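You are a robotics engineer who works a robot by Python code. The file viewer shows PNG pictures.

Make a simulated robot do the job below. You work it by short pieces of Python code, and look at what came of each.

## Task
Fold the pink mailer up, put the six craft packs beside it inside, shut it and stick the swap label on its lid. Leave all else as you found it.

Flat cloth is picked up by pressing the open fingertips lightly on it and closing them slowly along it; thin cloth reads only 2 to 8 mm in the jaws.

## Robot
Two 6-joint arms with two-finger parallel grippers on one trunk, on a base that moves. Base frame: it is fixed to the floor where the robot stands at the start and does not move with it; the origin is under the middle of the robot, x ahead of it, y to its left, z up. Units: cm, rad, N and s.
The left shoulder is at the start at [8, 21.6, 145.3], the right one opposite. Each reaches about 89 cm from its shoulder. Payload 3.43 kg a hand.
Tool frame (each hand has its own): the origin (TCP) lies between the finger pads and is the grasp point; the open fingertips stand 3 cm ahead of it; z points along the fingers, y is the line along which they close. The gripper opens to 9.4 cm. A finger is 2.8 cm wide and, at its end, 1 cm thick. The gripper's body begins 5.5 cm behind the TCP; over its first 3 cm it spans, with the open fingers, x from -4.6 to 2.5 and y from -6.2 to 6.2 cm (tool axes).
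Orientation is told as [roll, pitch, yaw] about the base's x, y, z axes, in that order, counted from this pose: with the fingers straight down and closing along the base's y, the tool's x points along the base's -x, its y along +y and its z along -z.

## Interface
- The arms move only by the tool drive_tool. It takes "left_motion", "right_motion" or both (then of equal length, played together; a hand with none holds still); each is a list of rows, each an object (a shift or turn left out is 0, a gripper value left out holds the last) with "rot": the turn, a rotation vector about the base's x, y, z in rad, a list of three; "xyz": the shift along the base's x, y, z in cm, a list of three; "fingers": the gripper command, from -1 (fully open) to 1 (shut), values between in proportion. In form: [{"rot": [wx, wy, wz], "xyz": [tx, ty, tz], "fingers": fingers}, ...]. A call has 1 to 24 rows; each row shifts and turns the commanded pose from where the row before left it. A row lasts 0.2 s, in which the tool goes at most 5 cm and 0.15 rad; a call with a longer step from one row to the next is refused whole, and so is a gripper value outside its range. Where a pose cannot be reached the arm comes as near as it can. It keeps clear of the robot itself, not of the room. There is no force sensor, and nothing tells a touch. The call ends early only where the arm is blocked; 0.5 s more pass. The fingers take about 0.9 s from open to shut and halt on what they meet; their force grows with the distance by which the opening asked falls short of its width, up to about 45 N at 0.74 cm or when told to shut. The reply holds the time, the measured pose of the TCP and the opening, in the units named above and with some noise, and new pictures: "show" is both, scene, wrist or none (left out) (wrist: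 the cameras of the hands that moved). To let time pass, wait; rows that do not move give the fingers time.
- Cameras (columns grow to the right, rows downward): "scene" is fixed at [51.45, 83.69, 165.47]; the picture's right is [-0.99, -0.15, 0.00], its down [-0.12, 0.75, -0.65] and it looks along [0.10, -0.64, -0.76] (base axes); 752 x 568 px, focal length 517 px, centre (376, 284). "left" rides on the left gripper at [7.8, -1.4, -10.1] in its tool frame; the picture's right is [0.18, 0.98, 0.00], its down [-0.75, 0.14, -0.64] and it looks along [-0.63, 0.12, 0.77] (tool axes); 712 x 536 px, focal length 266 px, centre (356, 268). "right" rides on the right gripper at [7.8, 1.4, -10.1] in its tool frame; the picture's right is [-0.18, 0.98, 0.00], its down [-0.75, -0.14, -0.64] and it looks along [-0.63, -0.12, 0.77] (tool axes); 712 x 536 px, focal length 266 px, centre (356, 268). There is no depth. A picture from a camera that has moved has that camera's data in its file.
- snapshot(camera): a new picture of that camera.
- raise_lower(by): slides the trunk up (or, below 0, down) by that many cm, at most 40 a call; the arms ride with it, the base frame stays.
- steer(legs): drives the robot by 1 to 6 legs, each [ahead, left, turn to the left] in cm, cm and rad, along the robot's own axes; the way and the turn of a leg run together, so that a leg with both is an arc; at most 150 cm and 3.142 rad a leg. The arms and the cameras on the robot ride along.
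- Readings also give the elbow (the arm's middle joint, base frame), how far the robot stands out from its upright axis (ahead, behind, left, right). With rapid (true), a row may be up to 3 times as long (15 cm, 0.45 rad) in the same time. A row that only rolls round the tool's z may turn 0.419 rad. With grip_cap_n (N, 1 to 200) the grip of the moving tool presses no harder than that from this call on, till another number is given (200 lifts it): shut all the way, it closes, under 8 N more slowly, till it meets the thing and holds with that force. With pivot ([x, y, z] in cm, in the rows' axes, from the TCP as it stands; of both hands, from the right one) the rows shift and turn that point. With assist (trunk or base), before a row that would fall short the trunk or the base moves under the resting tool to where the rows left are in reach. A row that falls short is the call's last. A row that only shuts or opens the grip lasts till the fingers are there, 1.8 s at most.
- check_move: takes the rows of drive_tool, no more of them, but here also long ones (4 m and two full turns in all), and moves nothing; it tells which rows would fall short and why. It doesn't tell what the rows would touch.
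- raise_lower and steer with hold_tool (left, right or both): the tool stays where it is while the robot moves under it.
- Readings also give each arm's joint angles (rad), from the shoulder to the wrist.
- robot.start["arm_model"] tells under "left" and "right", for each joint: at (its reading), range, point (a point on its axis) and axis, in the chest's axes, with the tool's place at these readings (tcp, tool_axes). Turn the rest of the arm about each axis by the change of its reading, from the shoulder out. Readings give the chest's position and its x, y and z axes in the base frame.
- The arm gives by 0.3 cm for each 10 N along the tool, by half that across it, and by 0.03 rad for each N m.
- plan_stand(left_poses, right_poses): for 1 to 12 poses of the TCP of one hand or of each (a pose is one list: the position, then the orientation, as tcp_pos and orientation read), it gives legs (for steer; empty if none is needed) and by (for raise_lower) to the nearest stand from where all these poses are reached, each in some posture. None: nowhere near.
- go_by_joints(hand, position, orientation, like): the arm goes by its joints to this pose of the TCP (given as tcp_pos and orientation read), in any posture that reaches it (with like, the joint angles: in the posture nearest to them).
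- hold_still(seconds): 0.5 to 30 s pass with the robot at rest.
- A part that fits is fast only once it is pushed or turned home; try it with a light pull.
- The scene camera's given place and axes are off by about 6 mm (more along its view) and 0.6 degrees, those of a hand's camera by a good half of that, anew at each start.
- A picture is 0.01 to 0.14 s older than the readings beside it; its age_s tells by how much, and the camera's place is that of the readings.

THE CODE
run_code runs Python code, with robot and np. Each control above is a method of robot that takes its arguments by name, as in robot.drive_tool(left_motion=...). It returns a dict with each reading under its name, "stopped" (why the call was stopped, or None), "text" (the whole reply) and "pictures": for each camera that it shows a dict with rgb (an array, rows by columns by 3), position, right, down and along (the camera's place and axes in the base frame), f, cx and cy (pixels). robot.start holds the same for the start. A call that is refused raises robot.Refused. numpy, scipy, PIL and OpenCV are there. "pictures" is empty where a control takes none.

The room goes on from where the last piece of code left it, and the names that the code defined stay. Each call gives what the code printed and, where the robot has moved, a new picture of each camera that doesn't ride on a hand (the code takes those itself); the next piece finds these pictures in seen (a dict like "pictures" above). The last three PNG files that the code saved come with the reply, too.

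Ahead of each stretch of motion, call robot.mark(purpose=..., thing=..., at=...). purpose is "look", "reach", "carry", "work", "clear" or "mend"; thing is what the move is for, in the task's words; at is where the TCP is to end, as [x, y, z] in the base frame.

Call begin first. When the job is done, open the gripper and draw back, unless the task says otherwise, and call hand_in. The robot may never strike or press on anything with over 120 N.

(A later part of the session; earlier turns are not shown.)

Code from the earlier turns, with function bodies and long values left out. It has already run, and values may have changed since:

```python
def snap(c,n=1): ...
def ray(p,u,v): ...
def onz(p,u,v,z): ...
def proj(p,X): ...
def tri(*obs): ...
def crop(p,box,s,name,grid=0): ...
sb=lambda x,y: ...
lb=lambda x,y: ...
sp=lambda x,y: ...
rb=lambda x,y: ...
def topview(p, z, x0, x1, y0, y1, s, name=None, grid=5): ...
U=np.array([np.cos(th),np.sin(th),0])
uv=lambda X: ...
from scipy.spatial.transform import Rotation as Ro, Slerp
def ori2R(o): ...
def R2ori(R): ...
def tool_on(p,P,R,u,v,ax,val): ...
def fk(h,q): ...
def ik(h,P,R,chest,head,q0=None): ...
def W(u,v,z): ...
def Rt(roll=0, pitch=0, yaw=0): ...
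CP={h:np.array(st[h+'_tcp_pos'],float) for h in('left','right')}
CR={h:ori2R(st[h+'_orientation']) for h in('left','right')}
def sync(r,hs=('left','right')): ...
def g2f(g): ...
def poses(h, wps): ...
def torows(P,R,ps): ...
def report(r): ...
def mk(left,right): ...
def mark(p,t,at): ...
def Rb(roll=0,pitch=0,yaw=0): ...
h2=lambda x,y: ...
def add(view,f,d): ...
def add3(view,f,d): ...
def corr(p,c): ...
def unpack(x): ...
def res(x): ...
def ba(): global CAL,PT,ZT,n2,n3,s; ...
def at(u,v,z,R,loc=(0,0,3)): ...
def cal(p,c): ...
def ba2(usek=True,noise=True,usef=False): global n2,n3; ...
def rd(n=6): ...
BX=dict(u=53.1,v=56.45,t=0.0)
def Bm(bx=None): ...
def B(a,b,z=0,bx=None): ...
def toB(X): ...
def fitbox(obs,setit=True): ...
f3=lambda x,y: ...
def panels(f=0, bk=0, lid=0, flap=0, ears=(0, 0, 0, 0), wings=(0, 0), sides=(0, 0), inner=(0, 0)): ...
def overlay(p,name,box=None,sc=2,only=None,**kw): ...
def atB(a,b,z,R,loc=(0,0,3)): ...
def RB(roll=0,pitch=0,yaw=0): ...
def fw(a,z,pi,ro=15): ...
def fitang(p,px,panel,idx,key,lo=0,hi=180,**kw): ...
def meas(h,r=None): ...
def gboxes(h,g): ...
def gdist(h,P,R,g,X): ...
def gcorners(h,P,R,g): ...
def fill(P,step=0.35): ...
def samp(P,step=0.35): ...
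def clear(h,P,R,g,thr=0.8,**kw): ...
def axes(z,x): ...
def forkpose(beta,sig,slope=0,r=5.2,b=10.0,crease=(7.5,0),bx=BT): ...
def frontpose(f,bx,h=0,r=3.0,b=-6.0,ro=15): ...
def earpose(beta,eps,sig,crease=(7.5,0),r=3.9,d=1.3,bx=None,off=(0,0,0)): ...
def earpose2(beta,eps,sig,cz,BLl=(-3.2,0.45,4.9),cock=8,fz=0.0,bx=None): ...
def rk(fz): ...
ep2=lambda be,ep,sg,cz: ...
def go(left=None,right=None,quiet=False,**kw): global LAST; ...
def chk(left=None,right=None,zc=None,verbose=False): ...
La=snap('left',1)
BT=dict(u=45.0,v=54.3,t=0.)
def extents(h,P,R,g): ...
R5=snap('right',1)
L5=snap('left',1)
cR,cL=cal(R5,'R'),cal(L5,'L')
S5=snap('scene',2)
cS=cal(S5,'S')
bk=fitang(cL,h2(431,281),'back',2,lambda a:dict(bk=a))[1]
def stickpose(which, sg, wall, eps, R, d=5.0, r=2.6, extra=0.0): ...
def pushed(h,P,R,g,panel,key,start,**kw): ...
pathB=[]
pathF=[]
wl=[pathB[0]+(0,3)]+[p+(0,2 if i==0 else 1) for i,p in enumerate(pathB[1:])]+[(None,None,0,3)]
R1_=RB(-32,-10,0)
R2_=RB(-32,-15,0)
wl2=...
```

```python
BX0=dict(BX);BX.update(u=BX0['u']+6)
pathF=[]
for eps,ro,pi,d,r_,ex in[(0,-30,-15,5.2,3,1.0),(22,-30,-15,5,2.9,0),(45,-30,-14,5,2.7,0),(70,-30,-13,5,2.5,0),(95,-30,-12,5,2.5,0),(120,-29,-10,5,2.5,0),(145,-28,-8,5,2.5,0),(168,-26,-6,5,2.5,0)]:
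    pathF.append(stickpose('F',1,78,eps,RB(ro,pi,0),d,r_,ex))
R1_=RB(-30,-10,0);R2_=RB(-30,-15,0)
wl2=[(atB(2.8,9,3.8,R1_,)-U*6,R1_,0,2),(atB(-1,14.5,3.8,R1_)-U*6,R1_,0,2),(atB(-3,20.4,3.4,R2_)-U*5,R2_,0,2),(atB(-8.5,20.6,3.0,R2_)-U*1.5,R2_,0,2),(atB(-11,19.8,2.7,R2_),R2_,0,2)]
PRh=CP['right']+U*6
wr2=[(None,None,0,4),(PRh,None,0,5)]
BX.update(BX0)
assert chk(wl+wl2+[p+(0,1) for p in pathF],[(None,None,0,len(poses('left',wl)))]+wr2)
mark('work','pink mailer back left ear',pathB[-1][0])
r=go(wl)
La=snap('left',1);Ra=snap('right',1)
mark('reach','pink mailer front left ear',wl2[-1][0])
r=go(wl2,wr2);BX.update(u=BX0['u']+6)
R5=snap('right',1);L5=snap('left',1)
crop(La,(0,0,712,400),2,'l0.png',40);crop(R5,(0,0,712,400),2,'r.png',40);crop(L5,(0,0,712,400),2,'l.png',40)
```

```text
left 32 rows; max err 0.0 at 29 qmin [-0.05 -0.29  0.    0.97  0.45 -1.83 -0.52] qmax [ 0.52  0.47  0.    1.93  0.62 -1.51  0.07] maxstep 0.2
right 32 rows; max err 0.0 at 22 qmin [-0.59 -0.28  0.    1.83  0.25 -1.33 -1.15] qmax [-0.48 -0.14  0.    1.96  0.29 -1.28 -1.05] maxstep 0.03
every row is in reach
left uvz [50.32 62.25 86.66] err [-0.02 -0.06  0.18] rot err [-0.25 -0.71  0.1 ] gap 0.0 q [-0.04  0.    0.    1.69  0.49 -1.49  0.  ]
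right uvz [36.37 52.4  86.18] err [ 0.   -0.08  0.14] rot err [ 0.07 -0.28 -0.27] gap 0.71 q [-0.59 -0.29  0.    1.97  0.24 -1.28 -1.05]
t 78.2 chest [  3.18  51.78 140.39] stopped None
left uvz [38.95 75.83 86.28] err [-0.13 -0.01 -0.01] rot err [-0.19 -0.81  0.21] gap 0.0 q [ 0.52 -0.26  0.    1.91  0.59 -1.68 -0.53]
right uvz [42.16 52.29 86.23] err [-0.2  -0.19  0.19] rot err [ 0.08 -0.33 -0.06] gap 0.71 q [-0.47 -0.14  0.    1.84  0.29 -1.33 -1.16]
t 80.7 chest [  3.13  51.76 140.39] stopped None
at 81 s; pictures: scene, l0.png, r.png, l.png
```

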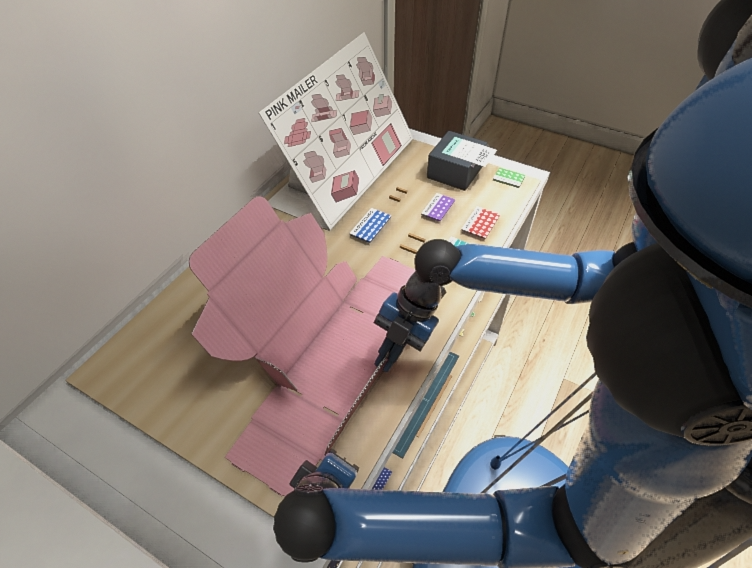

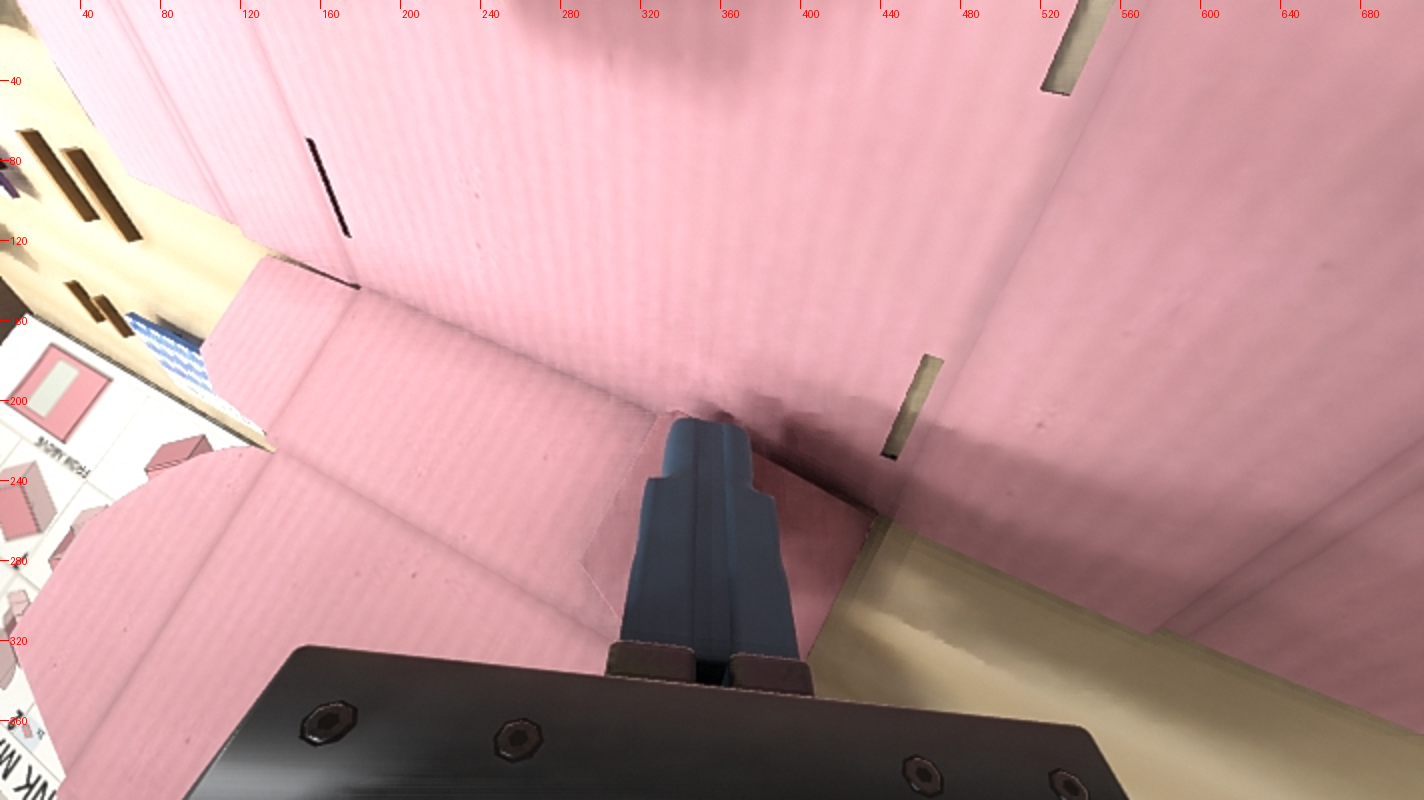

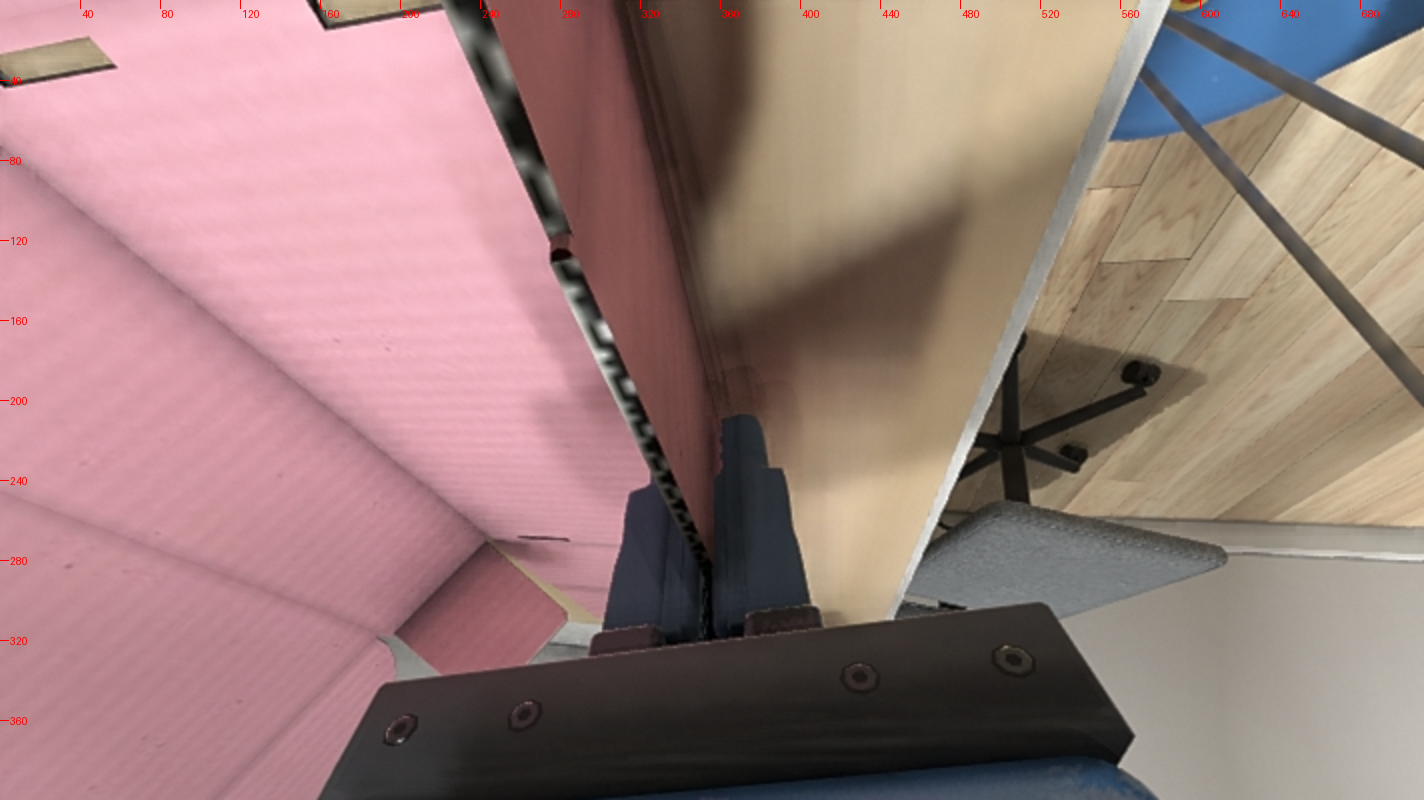

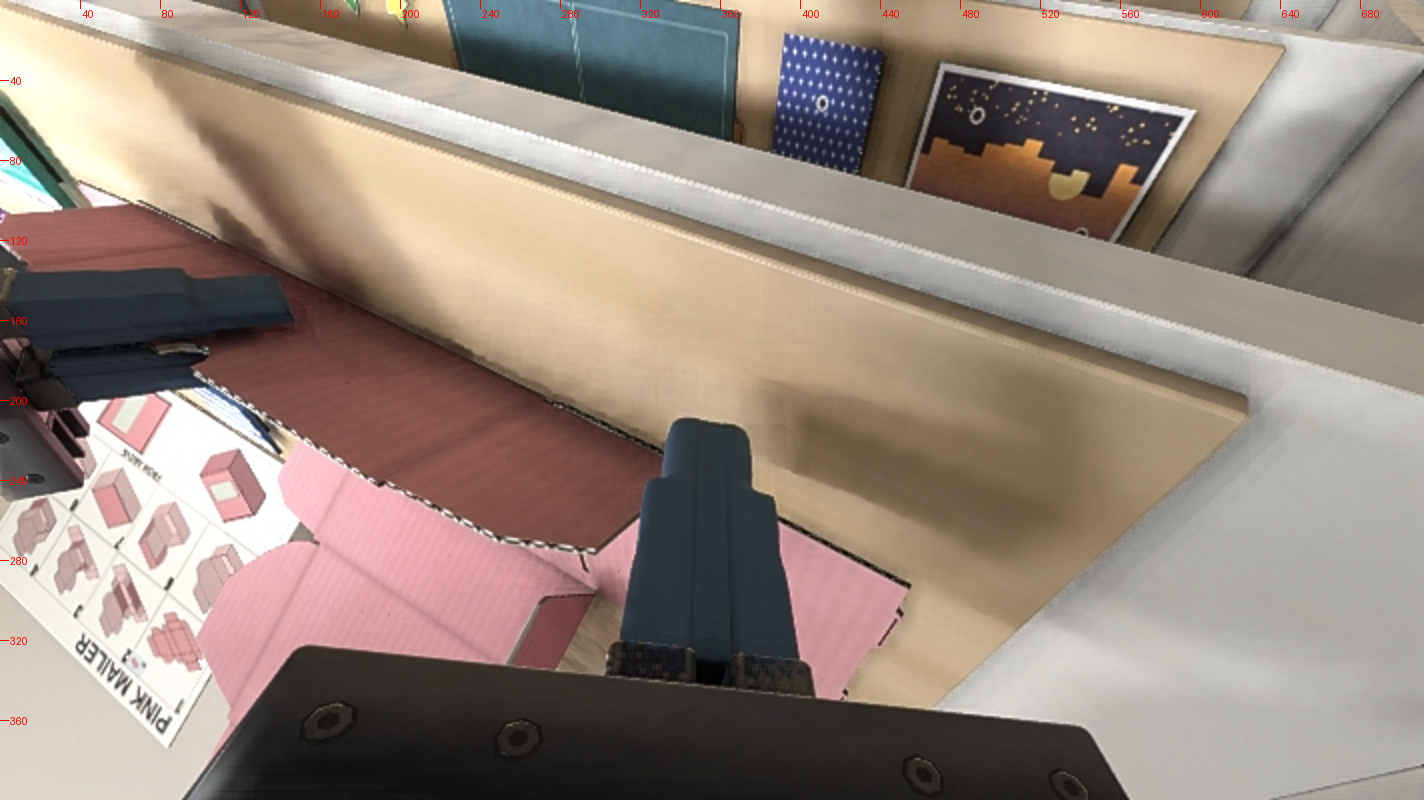

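```python
cR,cL=cal(R5,'R'),cal(L5,'L')
BX.update(u=50.45,v=54.35)
print('back',fitang(cR,h2(397,634),'back',2,lambda a:dict(bk=a)))
bk=fitang(cR,h2(397,634),'back',2,lambda a:dict(bk=a))[1]
print('ear',fitang(cR,h2(567,615),'eBL',2,lambda a:dict(bk=bk,ears=(0,0,0,a))),fitang(cL,h2(540,598),'eBL',2,lambda a:dict(bk=bk,ears=(0,0,0,a))))
print('front',fitang(cL,h2(383,485),'front',5,lambda a:dict(f=a)))
wl=[pathF[0]+(0,2)]+[p+(0,2 if i==0 else 1) for i,p in enumerate(pathF[1:])]+[(None,None,0,3)]
R1_=RB(-26,-6,0);R2_=RB(-22,-6,0)
wl2=[(atB(-2.4,9.5,3.6,R1_),R1_,0,2),(atB(-0.2,14,4.2,R1_),R1_,0,2),(atB(-2.5,21,6.5,R2_),R2_,0,2)]
assert chk(wl+wl2)
mark('work','pink mailer front left ear',pathF[-1][0])
r=go(wl+wl2)
R5=snap('right',1);L5=snap('left',1)
crop(R5,(0,0,712,400),2,'r.png',40);crop(L5,(0,0,712,400),2,'l.png',40)
```

```text
back (np.float64(4.5237600372745295), np.float64(59.0))
ear (np.float64(0.3379843704711075), np.float64(87.0)) (np.float64(0.3465534654819441), np.float64(84.0))
front (np.float64(2.660139162761047), np.float64(81.0))
left 19 rows; max err 0.0 at 3 qmin [-0.06 -0.28  0.    1.7   0.41 -1.84 -0.47] qmax [ 0.44  0.05  0.    1.92  0.58 -1.58  0.07] maxstep 0.08
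every row is in reach
left uvz [47.79 76.4  90.27] err [ 0.02 -0.09 -0.08] rot err [ 0.11 -0.88  0.1 ] gap 0.0 q [ 0.31  0.02  0.    1.83  0.41 -1.83 -0.22]
right uvz [42.27 52.24 86.12] err [-0.1  -0.24  0.08] rot err [ 0.08 -0.38 -0.43] gap 0.71 q [-0.48 -0.14  0.    1.85  0.28 -1.33 -1.15]
t 85.1 chest [  3.2   51.75 140.39] stopped None
at 85 s; pictures: scene, r.png, l.png
```

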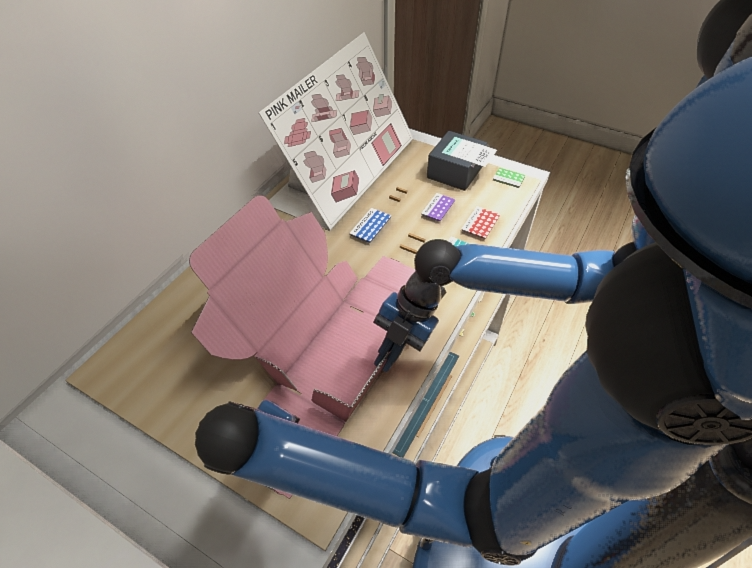

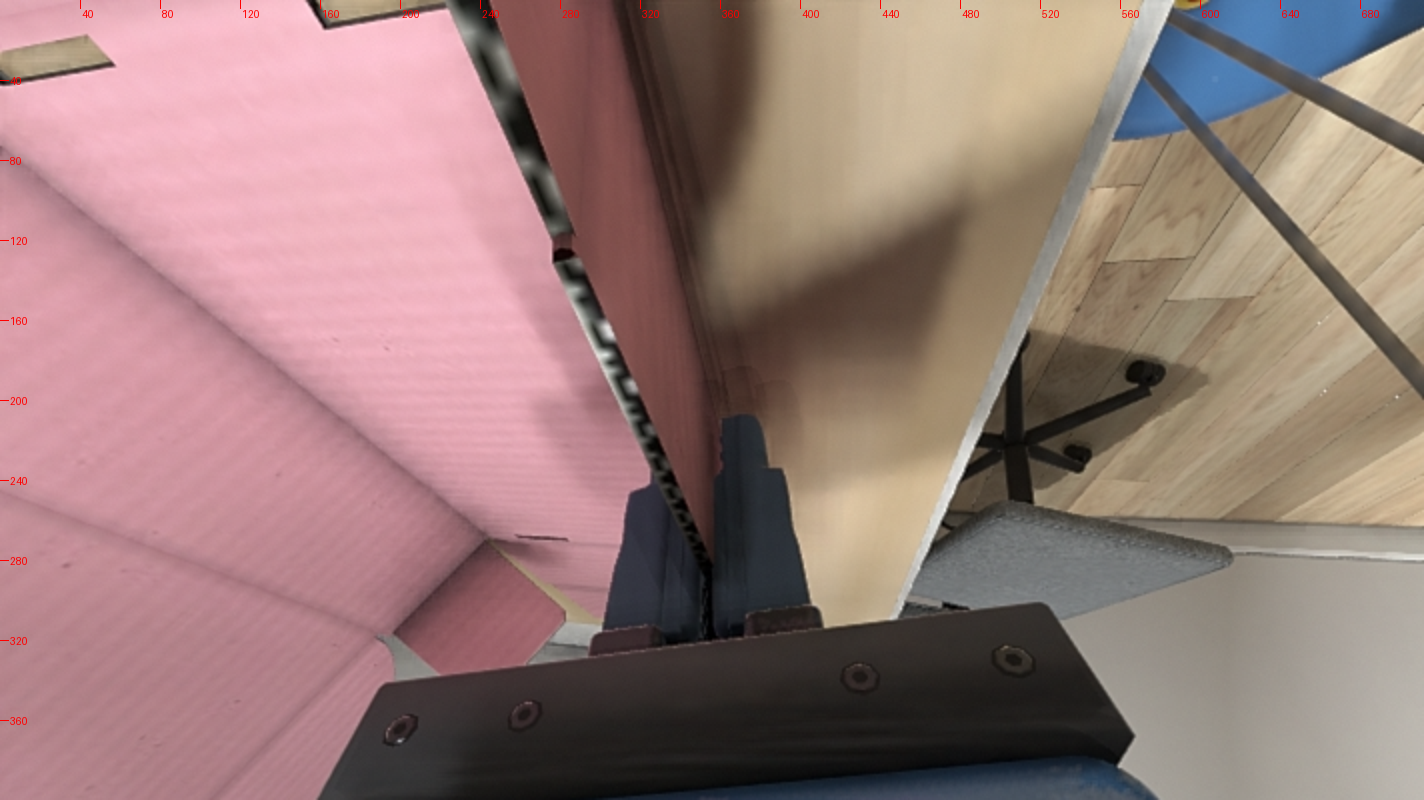

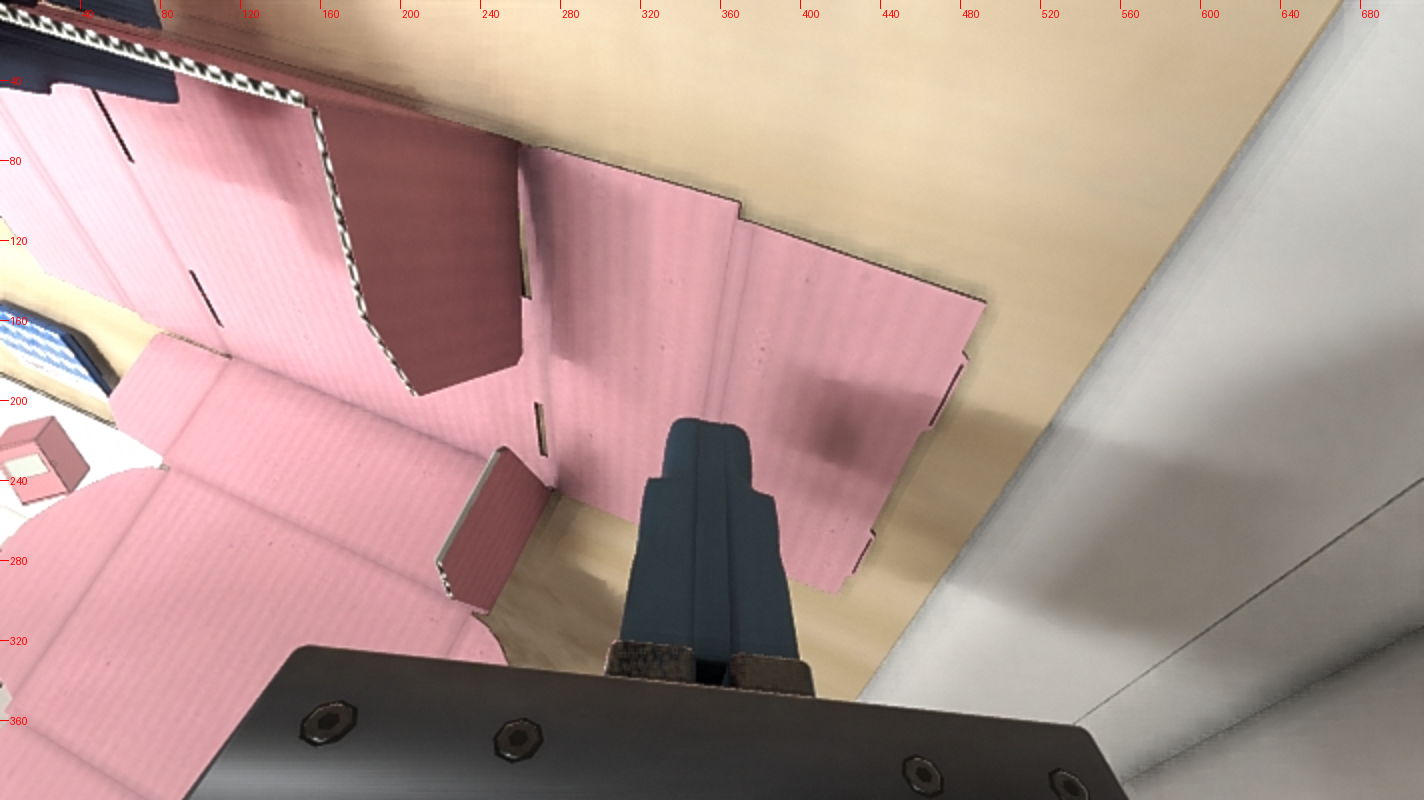

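```python
cR,cL=cal(R5,'R'),cal(L5,'L')
fitbox([(cR,'slRB',h2(55,60)),(cR,'slLB',h2(541,538)),(cL,'slLB',h2(540,429)),(cL,'slRB',h2(206,298)),(cL,(6.8,26.3),h2(838,595)),(cL,(-6.8,26.3),h2(987,301)),(cL,(-7.5,18.65),h2(741,202))])
bk=fitang(cL,h2(490,612),'back',2,lambda a:dict(bk=a));print('back',bk,fitang(cL,h2(165,460),'back',1,lambda a:dict(bk=a)))
print('front',fitang(cL,h2(305,105),'front',5,lambda a:dict(f=a)),'ear',fitang(cL,h2(413,394),'eFL',3,lambda a:dict(f=80,ears=(0,a,0,0))))
def rotabout(P,R,C,axis,deg):
    Q=Ro.from_rotvec(axis*np.radians(deg)).as_matrix();return C+Q@(P-C),Q@R
Ua=B(1,0)-B(0,0);Vb=B(0,1)-B(0,0)
HOLD_R=(CP['right'].copy(),CR['right'].copy())
Pup,Rup=rotabout(*HOLD_R,B(0,-26.3,0),Ua,4.5)
def fork(sg,a,b,z,lean,g,pitch=0):
    # outer finger's inner tip edge at (a, sg*b, z); hand leans outward
    R=RB(-sg*lean,pitch,0);return (atB(a,sg*b,z,R,(0,sg*g/2,3)),R,g)
wl=[fork(1,-0.8,26.5,6.5,28,7)+(3,),fork(1,0,28.2,4.2,33,7)+(3,)]
wr=[(None,None,0,2),(Pup,Rup,0,4)]
print(extents('left',*wl[-1][:3]));assert chk(wl,wr)
mark('reach','pink mailer left side wall',wl[-1][0])
r=go(wl,wr)
R5=snap('right',1);L5=snap('left',1)
crop(R5,(0,0,712,400),2,'r.png',40);crop(L5,(0,0,712,400),2,'l.png',40)
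```

```text
box [50.67 54.47 -0.77] res [-3.4 -0.9  1.1 -0.3  2.8 -0.   1.4 -1.1  0.8 -0.2  3.1  0.8  2.5 -0.2]
back (np.float64(2.862470180823372), np.float64(58.5)) (np.float64(1.3387655569725454), np.float64(57.0))
front (np.float64(4.858548613470244), np.float64(79.5)) ear (np.float64(3.3696435669091476), np.float64(91.0))
low 3.9 f+10, vmax 96.9 ball
left 6 rows; max err 0.0 at 4 qmin [ 0.34  0.08  0.    1.47  0.44 -1.98 -0.32] qmax [ 0.45  0.24  0.    1.76  0.55 -1.89 -0.22] maxstep 0.06
right 6 rows; max err 0.0 at 3 qmin [-0.48 -0.16  0.    1.83  0.29 -1.35 -1.2 ] qmax [-0.42 -0.14  0.    1.89  0.38 -1.33 -1.16] maxstep 0.02
every row is in reach
left uvz [51.15 81.34 89.62] err [ 0.12 -0.03 -0.08] rot err [-0.13 -0.63  0.05] gap 6.97 q [ 0.46  0.24  0.    1.47  0.55 -1.93 -0.33]
right uvz [42.35 51.93 87.85] err [-0.   -0.09 -0.07] rot err [-0.36  0.02 -0.18] gap 0.71 q [-0.42 -0.16  0.    1.9   0.37 -1.35 -1.2 ]
t 86.8 chest [  3.33  51.77 140.36] stopped None
at 87 s; pictures: scene, r.png, l.png
```

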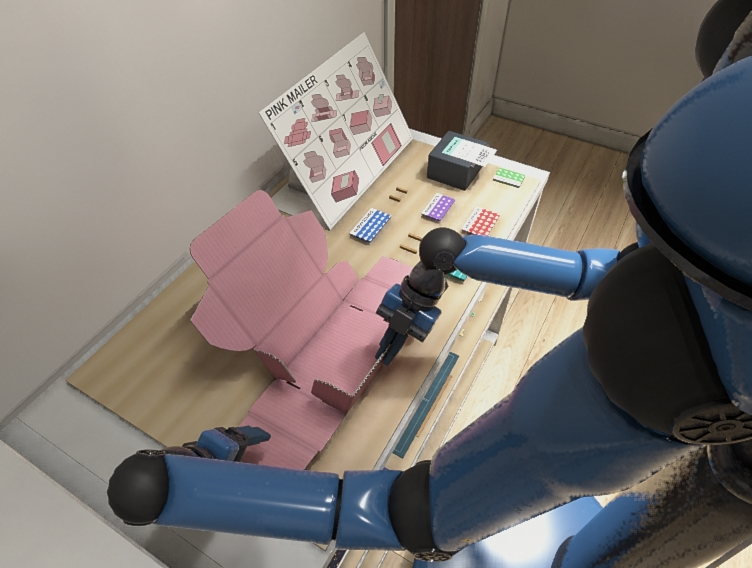

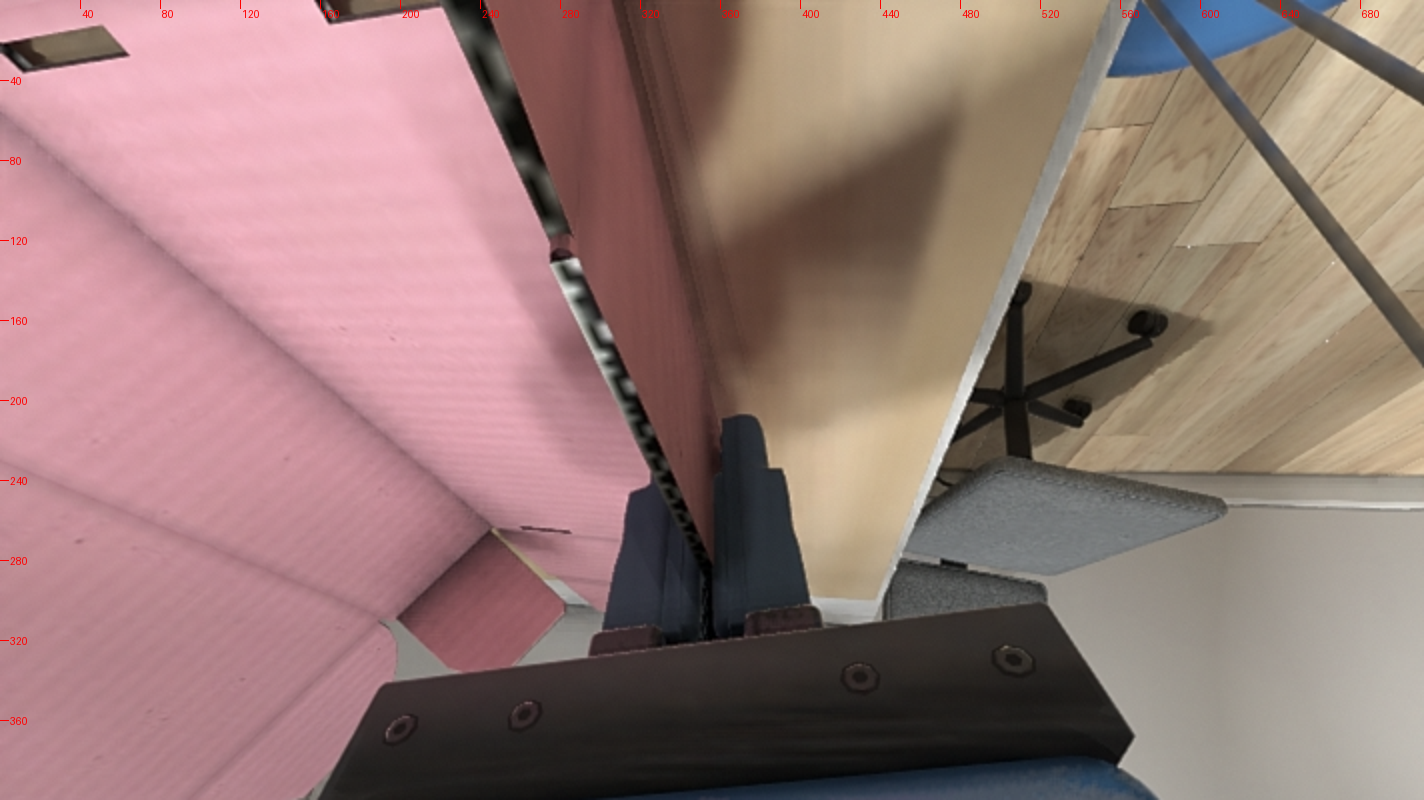

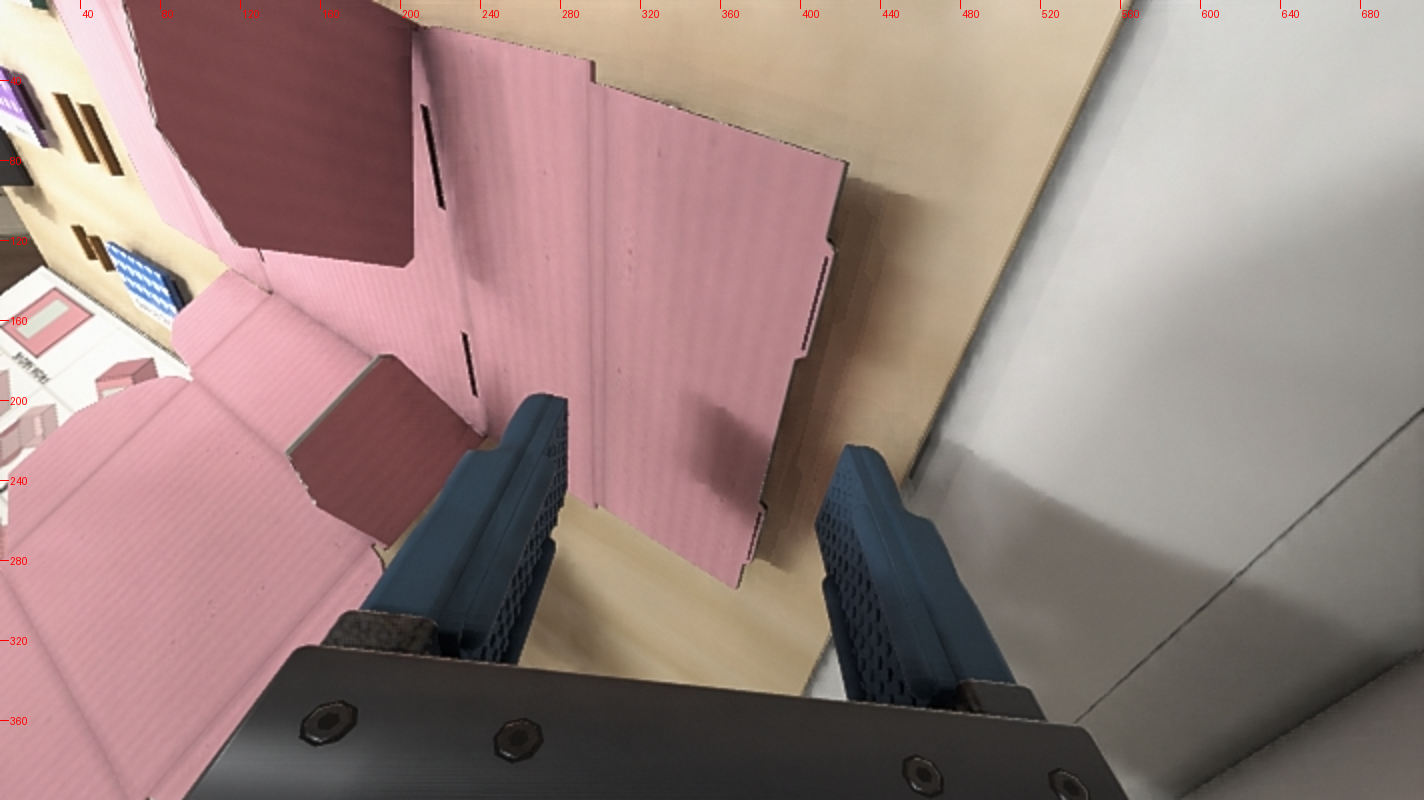

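```python
def onB(p,px,ax,val):
    o,Rb_=Bm();O=toB(np.array(p['position']));d=Rb_.T@ray(p,*px);return O+d*(val-O[ax])/d[ax]
cR,cL=cal(R5,'R'),cal(L5,'L');S5=snap('scene',2);cS=cal(S5,'S')
print(onB(cL,h2(848,162),1,26.15),onB(cL,h2(737,588),1,26.15),onB(cL,h2(848,162),0,-6.8),onB(cL,h2(737,588),0,6.8))
X,e=tri((cR,*h2(546,530)),(cL,*h2(469,364)));print(toB(X),e)
print(onB(cL,h2(594,62),1,18.55),onB(cL,h2(594,62),0,-7.5))
```

```text
[-6.9  26.15  3.46] [ 7.12 26.15  2.43] [-6.8  25.5   1.74] [ 6.8  26.26  2.74]
[ 3.92 10.53  2.02] [array([ 0.3, -0.2]), array([-0.2,  0.3])]
[-7.52 18.55  3.05] [-7.5  16.18  0.47]
at 87 s; pictures: none, as the robot has not moved
```

```python
wl=[fork(1,0.2,26.9,1.3,30,7)+(2,),fork(1,0.2,25.2,0.95,33,7)+(2,),fork(1,0.2,24.4,1.6,34,6.5)+(1,),fork(1,0.2,23.8,2.7,35,6)+(1,),fork(1,0.2,23.0,4.0,35,5)+(1,),fork(1,0.2,21.6,5.8,35,4)+(2,),fork(1,0.2,19.6,7.1,34,3)+(2,),fork(1,0.2,17.9,7.8,32,2.2)+(2,)]
Pf,Rf,_=fork(1,0.2,17.9,7.8,32,0.7)
wl+=[(Pf,Rf,0,2),(None,None,0,2)]
wr=[(None,None,0,4),HOLD_R+(0,4)]
for w in wl[:3]: print(extents('left',*w[:3]))
assert chk(wl,wr)
mark('work','pink mailer left side wall',Pf)
r=go(wl,wr)
R5=snap('right',1);L5=snap('left',1)
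crop(R5,(0,0,712,400),2,'r.png',40);crop(L5,(0,0,712,400),2,'l.png',40)
```

```text
low 1.0 f+10, vmax 94.5 ball
low 0.6 f+10, vmax 93.9 ball
low 1.2 f+10, vmax 93.7 ball
left 17 rows; max err 0.0 at 5 qmin [ 0.26  0.16  0.    1.41  0.5  -1.93 -0.32] qmax [ 0.43  0.23  0.    1.65  0.61 -1.83 -0.1 ] maxstep 0.05
right 17 rows; max err 0.0 at 7 qmin [-0.48 -0.16  0.    1.84  0.29 -1.35 -1.2 ] qmax [-0.42 -0.14  0.    1.9   0.38 -1.33 -1.16] maxstep 0.02
every row is in reach
left uvz [51.16 73.81 91.74] err [0.03 0.14 0.13] rot err [ 0.25 -1.03  0.57] gap 0.64 q [ 0.28  0.16  0.    1.65  0.57 -1.91 -0.12]
right uvz [42.36 52.16 86.21] err [-0.   -0.31  0.17] rot err [ 0.33  0.01 -0.5 ] gap 0.71 q [-0.47 -0.14  0.    1.85  0.29 -1.33 -1.15]
t 90.3 chest [  3.05  51.7  140.43] stopped None
at 90 s; pictures: scene, r.png, l.png
```

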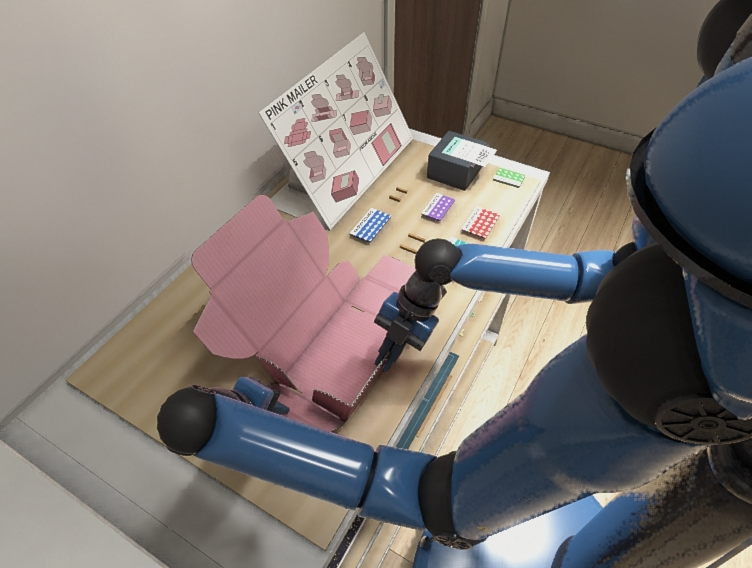

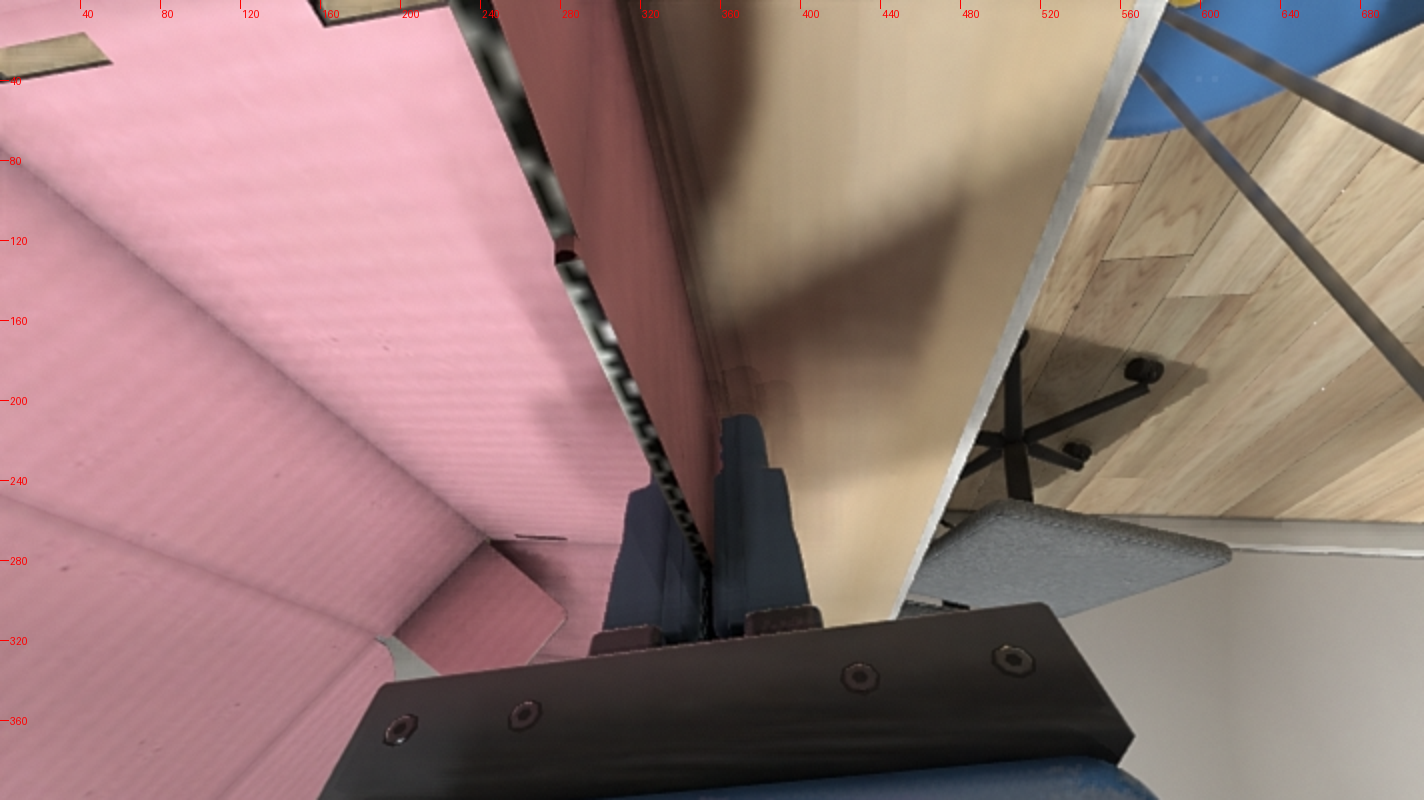

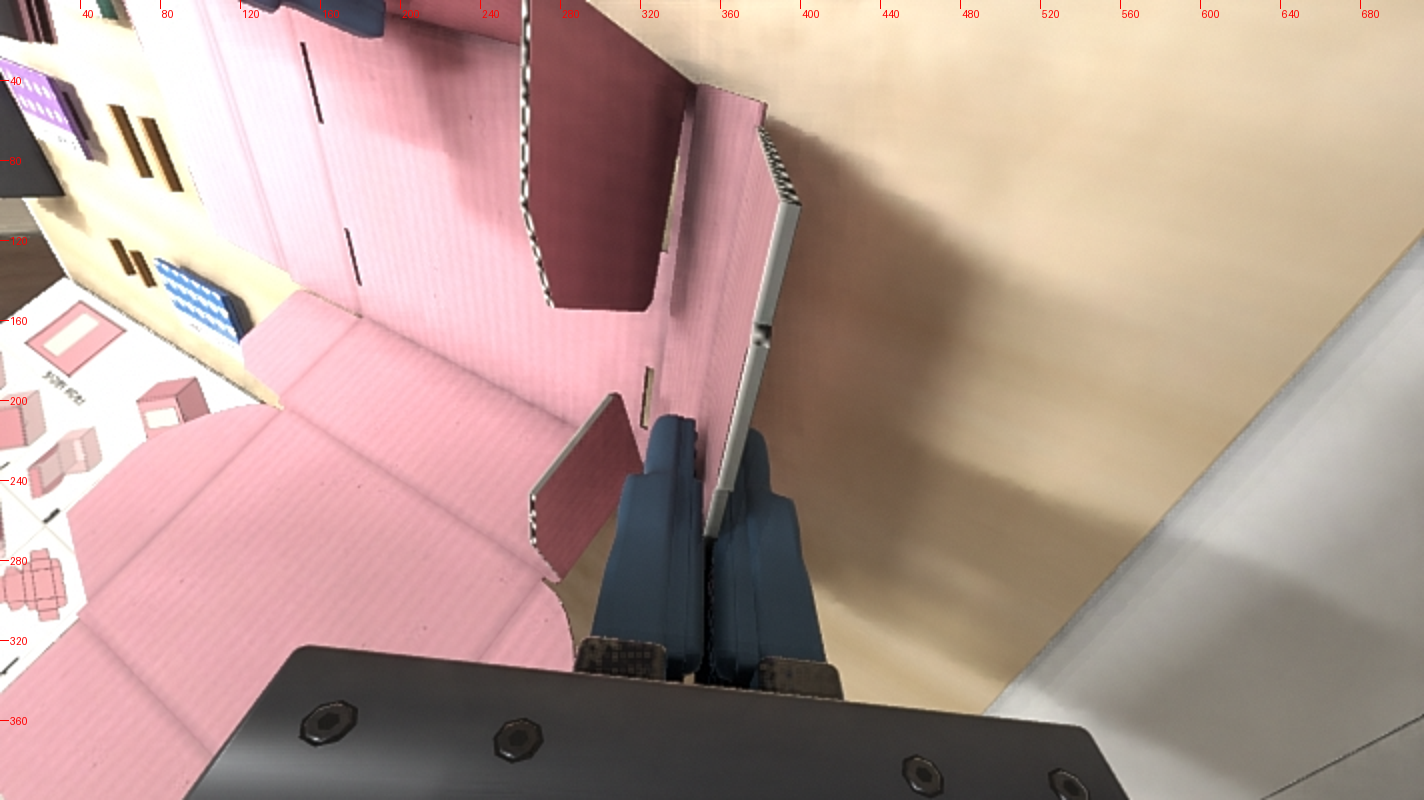

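```python
cR,cL=cal(R5,'R'),cal(L5,'L')
fitbox([(cR,'slRB',h2(53,58)),(cR,'slLB',h2(540,538)),(cL,'slLB',h2(647,398)),(cL,'slRB',h2(353,257)),(cL,'slRF',h2(312,83)),(cL,'BR',h2(361,317)),(cL,'FL',h2(697,85))])
bk=fitang(cL,h2(283,407),'back',1,lambda a:dict(bk=a))[1];print(bk)
def fingerpose(which,sg,wall,eps,R,g,side,d=5.0,r=2.6,extra=0.0):
    P,_=stickpose(which,sg,wall,eps,R,d,r,extra)
    w,e=np.radians([wall,eps]);s_=1 if which=='B' else -1
    rh=np.array([s_*np.cos(w),0,np.sin(w)]);nh=np.array([-s_*np.sin(w),0,np.cos(w)]);bh=np.array([0,sg*1.,0])
    eh=bh*np.cos(e)+nh*np.sin(e);en=nh*np.cos(e)-bh*np.sin(e)
    o,Rb_=Bm();C=o+Rb_@(np.array([s_*7.5,sg*11.05,0])+r*rh+d*eh-(0.19+extra)*en);N=Rb_@en
    cs=np.array([[x,y,0] for x in(-1.4,1.4) for y in(-0.4,0.4)])@R.T
    tip=C-N*(cs@N).max()
    return tip-R@[0,side*(g/2+0.4),3],R,g
pathFR=[]
for eps,ro,pi,g,d,r_,ex in[(0,28,-17,0.5,5.2,3,1.2),(25,28,-17,2.5,5,2.9,0),(50,27,-17,4.8,5,2.7,0),(75,25,-17,6.4,5,2.5,0),(100,22,-17,7,4.8,2.4,0),(125,20,-17,6.4,4.6,2.4,0),(150,18,-17,4.2,4.4,2.4,0),(170,16,-17,1.9,4.2,2.4,0)]:
    P,R,g=fingerpose('F',-1,72,eps,RB(ro,pi,90),g,-1,d,r_,ex);pathFR.append((P,R,g))
    a,part,k=pushed('right',P,R,g,'eFR',lambda a:dict(ears=(a,87,0,85)),eps-14,f=72,bk=bk)
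    print(eps,toB(P+R@[0,-g/2,3]),toB(P+R@[0,g/2,3]),'->',a,part,extents('right',P,R,g),[c for c in clear('right',P,R,g,1.2,**k) if not c.startswith('eFR-f')])
pathBR=[]
for eps,ro,pi,d,r_,ex in[(-4,36,8,5.2,3.6,1.7),(20,36,8,5,3.2,0.2),(45,35,6,5,2.6,0),(70,33,2,5,2.1,0),(95,30,-2,5,1.7,0),(120,28,-5,5,1.6,0),(145,26,-7,5,1.6,0),(168,24,-8,5,1.6,0)]:
    P,R=stickpose('B',-1,bk,eps,RB(ro,pi,90),d,r_,ex);pathBR.append((P,R,0))
    a,part,k=pushed('right',P,R,0,'eBR',lambda a:dict(ears=(88,87,a,85)),eps-14,f=72,bk=bk)
    print(eps,toB(P+R@[0,0,3]),'->',a,part,extents('right',P,R,0),[c for c in clear('right',P,R,0,1.2,**k) if not c.startswith('eBR-f')])
```

```text
box [50.69 54.47 -1.54] res [-2.1 -0.2  0.6  0.5  1.8  1.7  1.2 -0.7  1.7 -0.9  2.3 -0.3  2.1 -0.3]
55.0
0 [-10.52 -16.25   2.18] [-11.   -16.25   2.03] -> -4.0 f-1 low 1.3 f+10, vmax 39.8 f+10 []
25 [ -7.7  -16.04   2.99] [-10.1  -16.04   2.26] -> 27.0 f-1 low 1.5 f+10, vmax 40.0 f+10 []
50 [ -5.94 -15.34   3.35] [-10.53 -15.34   1.95] -> 52.0 f-1 low 1.2 f+10, vmax 40.7 f+10 []
75 [ -4.44 -13.81   3.63] [-10.56 -13.81   1.76] -> 75.0 f-1 low 1.1 f+10, vmax 42.2 f+10 []
100 [ -3.87 -11.73   3.71] [-10.57 -11.73   1.66] -> 100.0 f-1 low 1.0 f+10, vmax 44.4 f+10 []
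125 [-4.23 -9.63  3.59] [-10.35  -9.63   1.72] -> 125.0 f-1 low 1.2 f+10, vmax 46.6 bbox7 []
150 [-5.55 -7.84  3.17] [-9.56 -7.84  1.94] -> 150.0 f-1 low 1.4 f+10, vmax 48.8 bbox7 []
170 [-7.17 -7.05  2.64] [-8.99 -7.05  2.08] -> 170.0 f-1 low 1.6 f+10, vmax 49.9 bbox7 ['front-f+1 0.7', 'front-f-1 1.1']
-4 [ 12.23 -16.04   1.08] -> -2.0 f+1 low 0.3 f-13, vmax 39.3 f+10 ['wR-bbox 1.0']
20 [  9.32 -16.36   2.63] -> 28.0 f+1 low 1.8 f-13, vmax 39.0 f+10 []
45 [  7.12 -15.84   3.44] -> 47.0 f+1 low 2.7 f-13, vmax 39.6 f+10 []
70 [  5.32 -14.32   4.09] -> 70.0 f+1 low 3.4 f-13, vmax 41.2 f+10 []
95 [  4.29 -12.03   4.32] -> 95.0 f-1 low 3.7 f+10, vmax 43.6 f+10 []
120 [ 4.32 -9.72  4.18] -> 120.0 f-1 low 3.6 f+10, vmax 45.9 f+10 []
145 [ 5.36 -7.56  3.45] -> 145.0 f-1 low 2.9 f+10, vmax 48.0 f+10 []
168 [ 6.86 -6.34  2.4 ] -> 170.0 f-1 low 1.9 f+10, vmax 49.2 f+10 ['back-f-1 0.9']
at 90 s; pictures: none, as the robot has not moved
```

```python
R0_=RB(28,-15,90)
Pup=CP['right']-CR['right'][:,2]*7
w1=[(None,None,3,2),(Pup,None,3,2),(atB(-11.6,-13,9.0,R0_),R0_,0.5,3),(atB(-12,-16.2,5.5,R0_),R0_,0.5,2),pathFR[0]+(1,)]
w2=[p+(2,) for p in pathFR[1:]]+[(None,None,1.0,2),(None,None,1.0,1)]
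w3=[pathFR[6]+(1,),pathFR[5]+(2,),pathFR[4]+(1,),pathFR[3]+(1,)]
R1_=RB(32,-5,90);Rs=pathBR[0][1]
w3+=[(atB(-3,-19.5,3.2,R1_),R1_,0,2),(atB(11,-20.6,2.8,Rs),Rs,0,4),(atB(13.6,-19.6,2.4,Rs),Rs,0,1)]
assert chk(None,w1+w2) and chk(None,w1[:3]+w3)
mark('work','pink mailer front right ear',pathFR[-1][0])
r=go(right=w1+w2)
Ra=snap('right',1)
mark('reach','pink mailer back right ear',w3[-1][0])
r=go(right=w3)
R5=snap('right',1);L5=snap('left',1)
crop(Ra,(0,0,712,400),2,'r0.png',40);crop(R5,(0,0,712,400),2,'r.png',40);crop(L5,(0,0,712,400),2,'l.png',40)
```

```text
right 27 rows; max err 0.0 at 16 qmin [-0.48 -0.38  0.    1.83  0.13 -1.55 -1.76] qmax [ 0.11 -0.13  0.    2.2   0.52 -1.32 -1.16] maxstep 0.14
every row is in reach
right 20 rows; max err 0.0 at 10 qmin [-0.48 -0.36  0.    0.51  0.19 -1.72 -1.79] qmax [ 0.21  0.73  0.    2.2   0.6  -1.32 -1.16] maxstep 0.32
every row is in reach
left uvz [51.11 73.65 91.46] err [-0.02 -0.01 -0.15] rot err [ 0.02 -0.75 -0.17] gap 0.66 q [ 0.28  0.16  0.    1.64  0.57 -1.91 -0.13]
right uvz [41.52 46.84 86.27] err [-0.03  0.01  0.07] rot err [-0.03 -0.34 -0.6 ] gap 1.36 q [-0.44 -0.24  0.    1.96  0.12 -1.32 -1.15]
t 97.8 chest [  3.26  51.79 140.39] stopped None
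left uvz [51.14 73.66 91.44] err [ 0.01 -0.   -0.17] rot err [ 0.08 -0.63  0.28] gap 0.66 q [ 0.28  0.16  0.    1.64  0.57 -1.91 -0.13]
right uvz [63.94 32.84 85.81] err [-0.11  0.11 -0.07] rot err [ 0.13  0.26 -0.06] gap 0.01 q [ 0.17  0.7   0.    0.57  0.6  -1.53 -1.77]
t 100.8 chest [  3.26  51.78 140.39] stopped None
at 101 s; pictures: scene, r0.png, r.png, l.png
```

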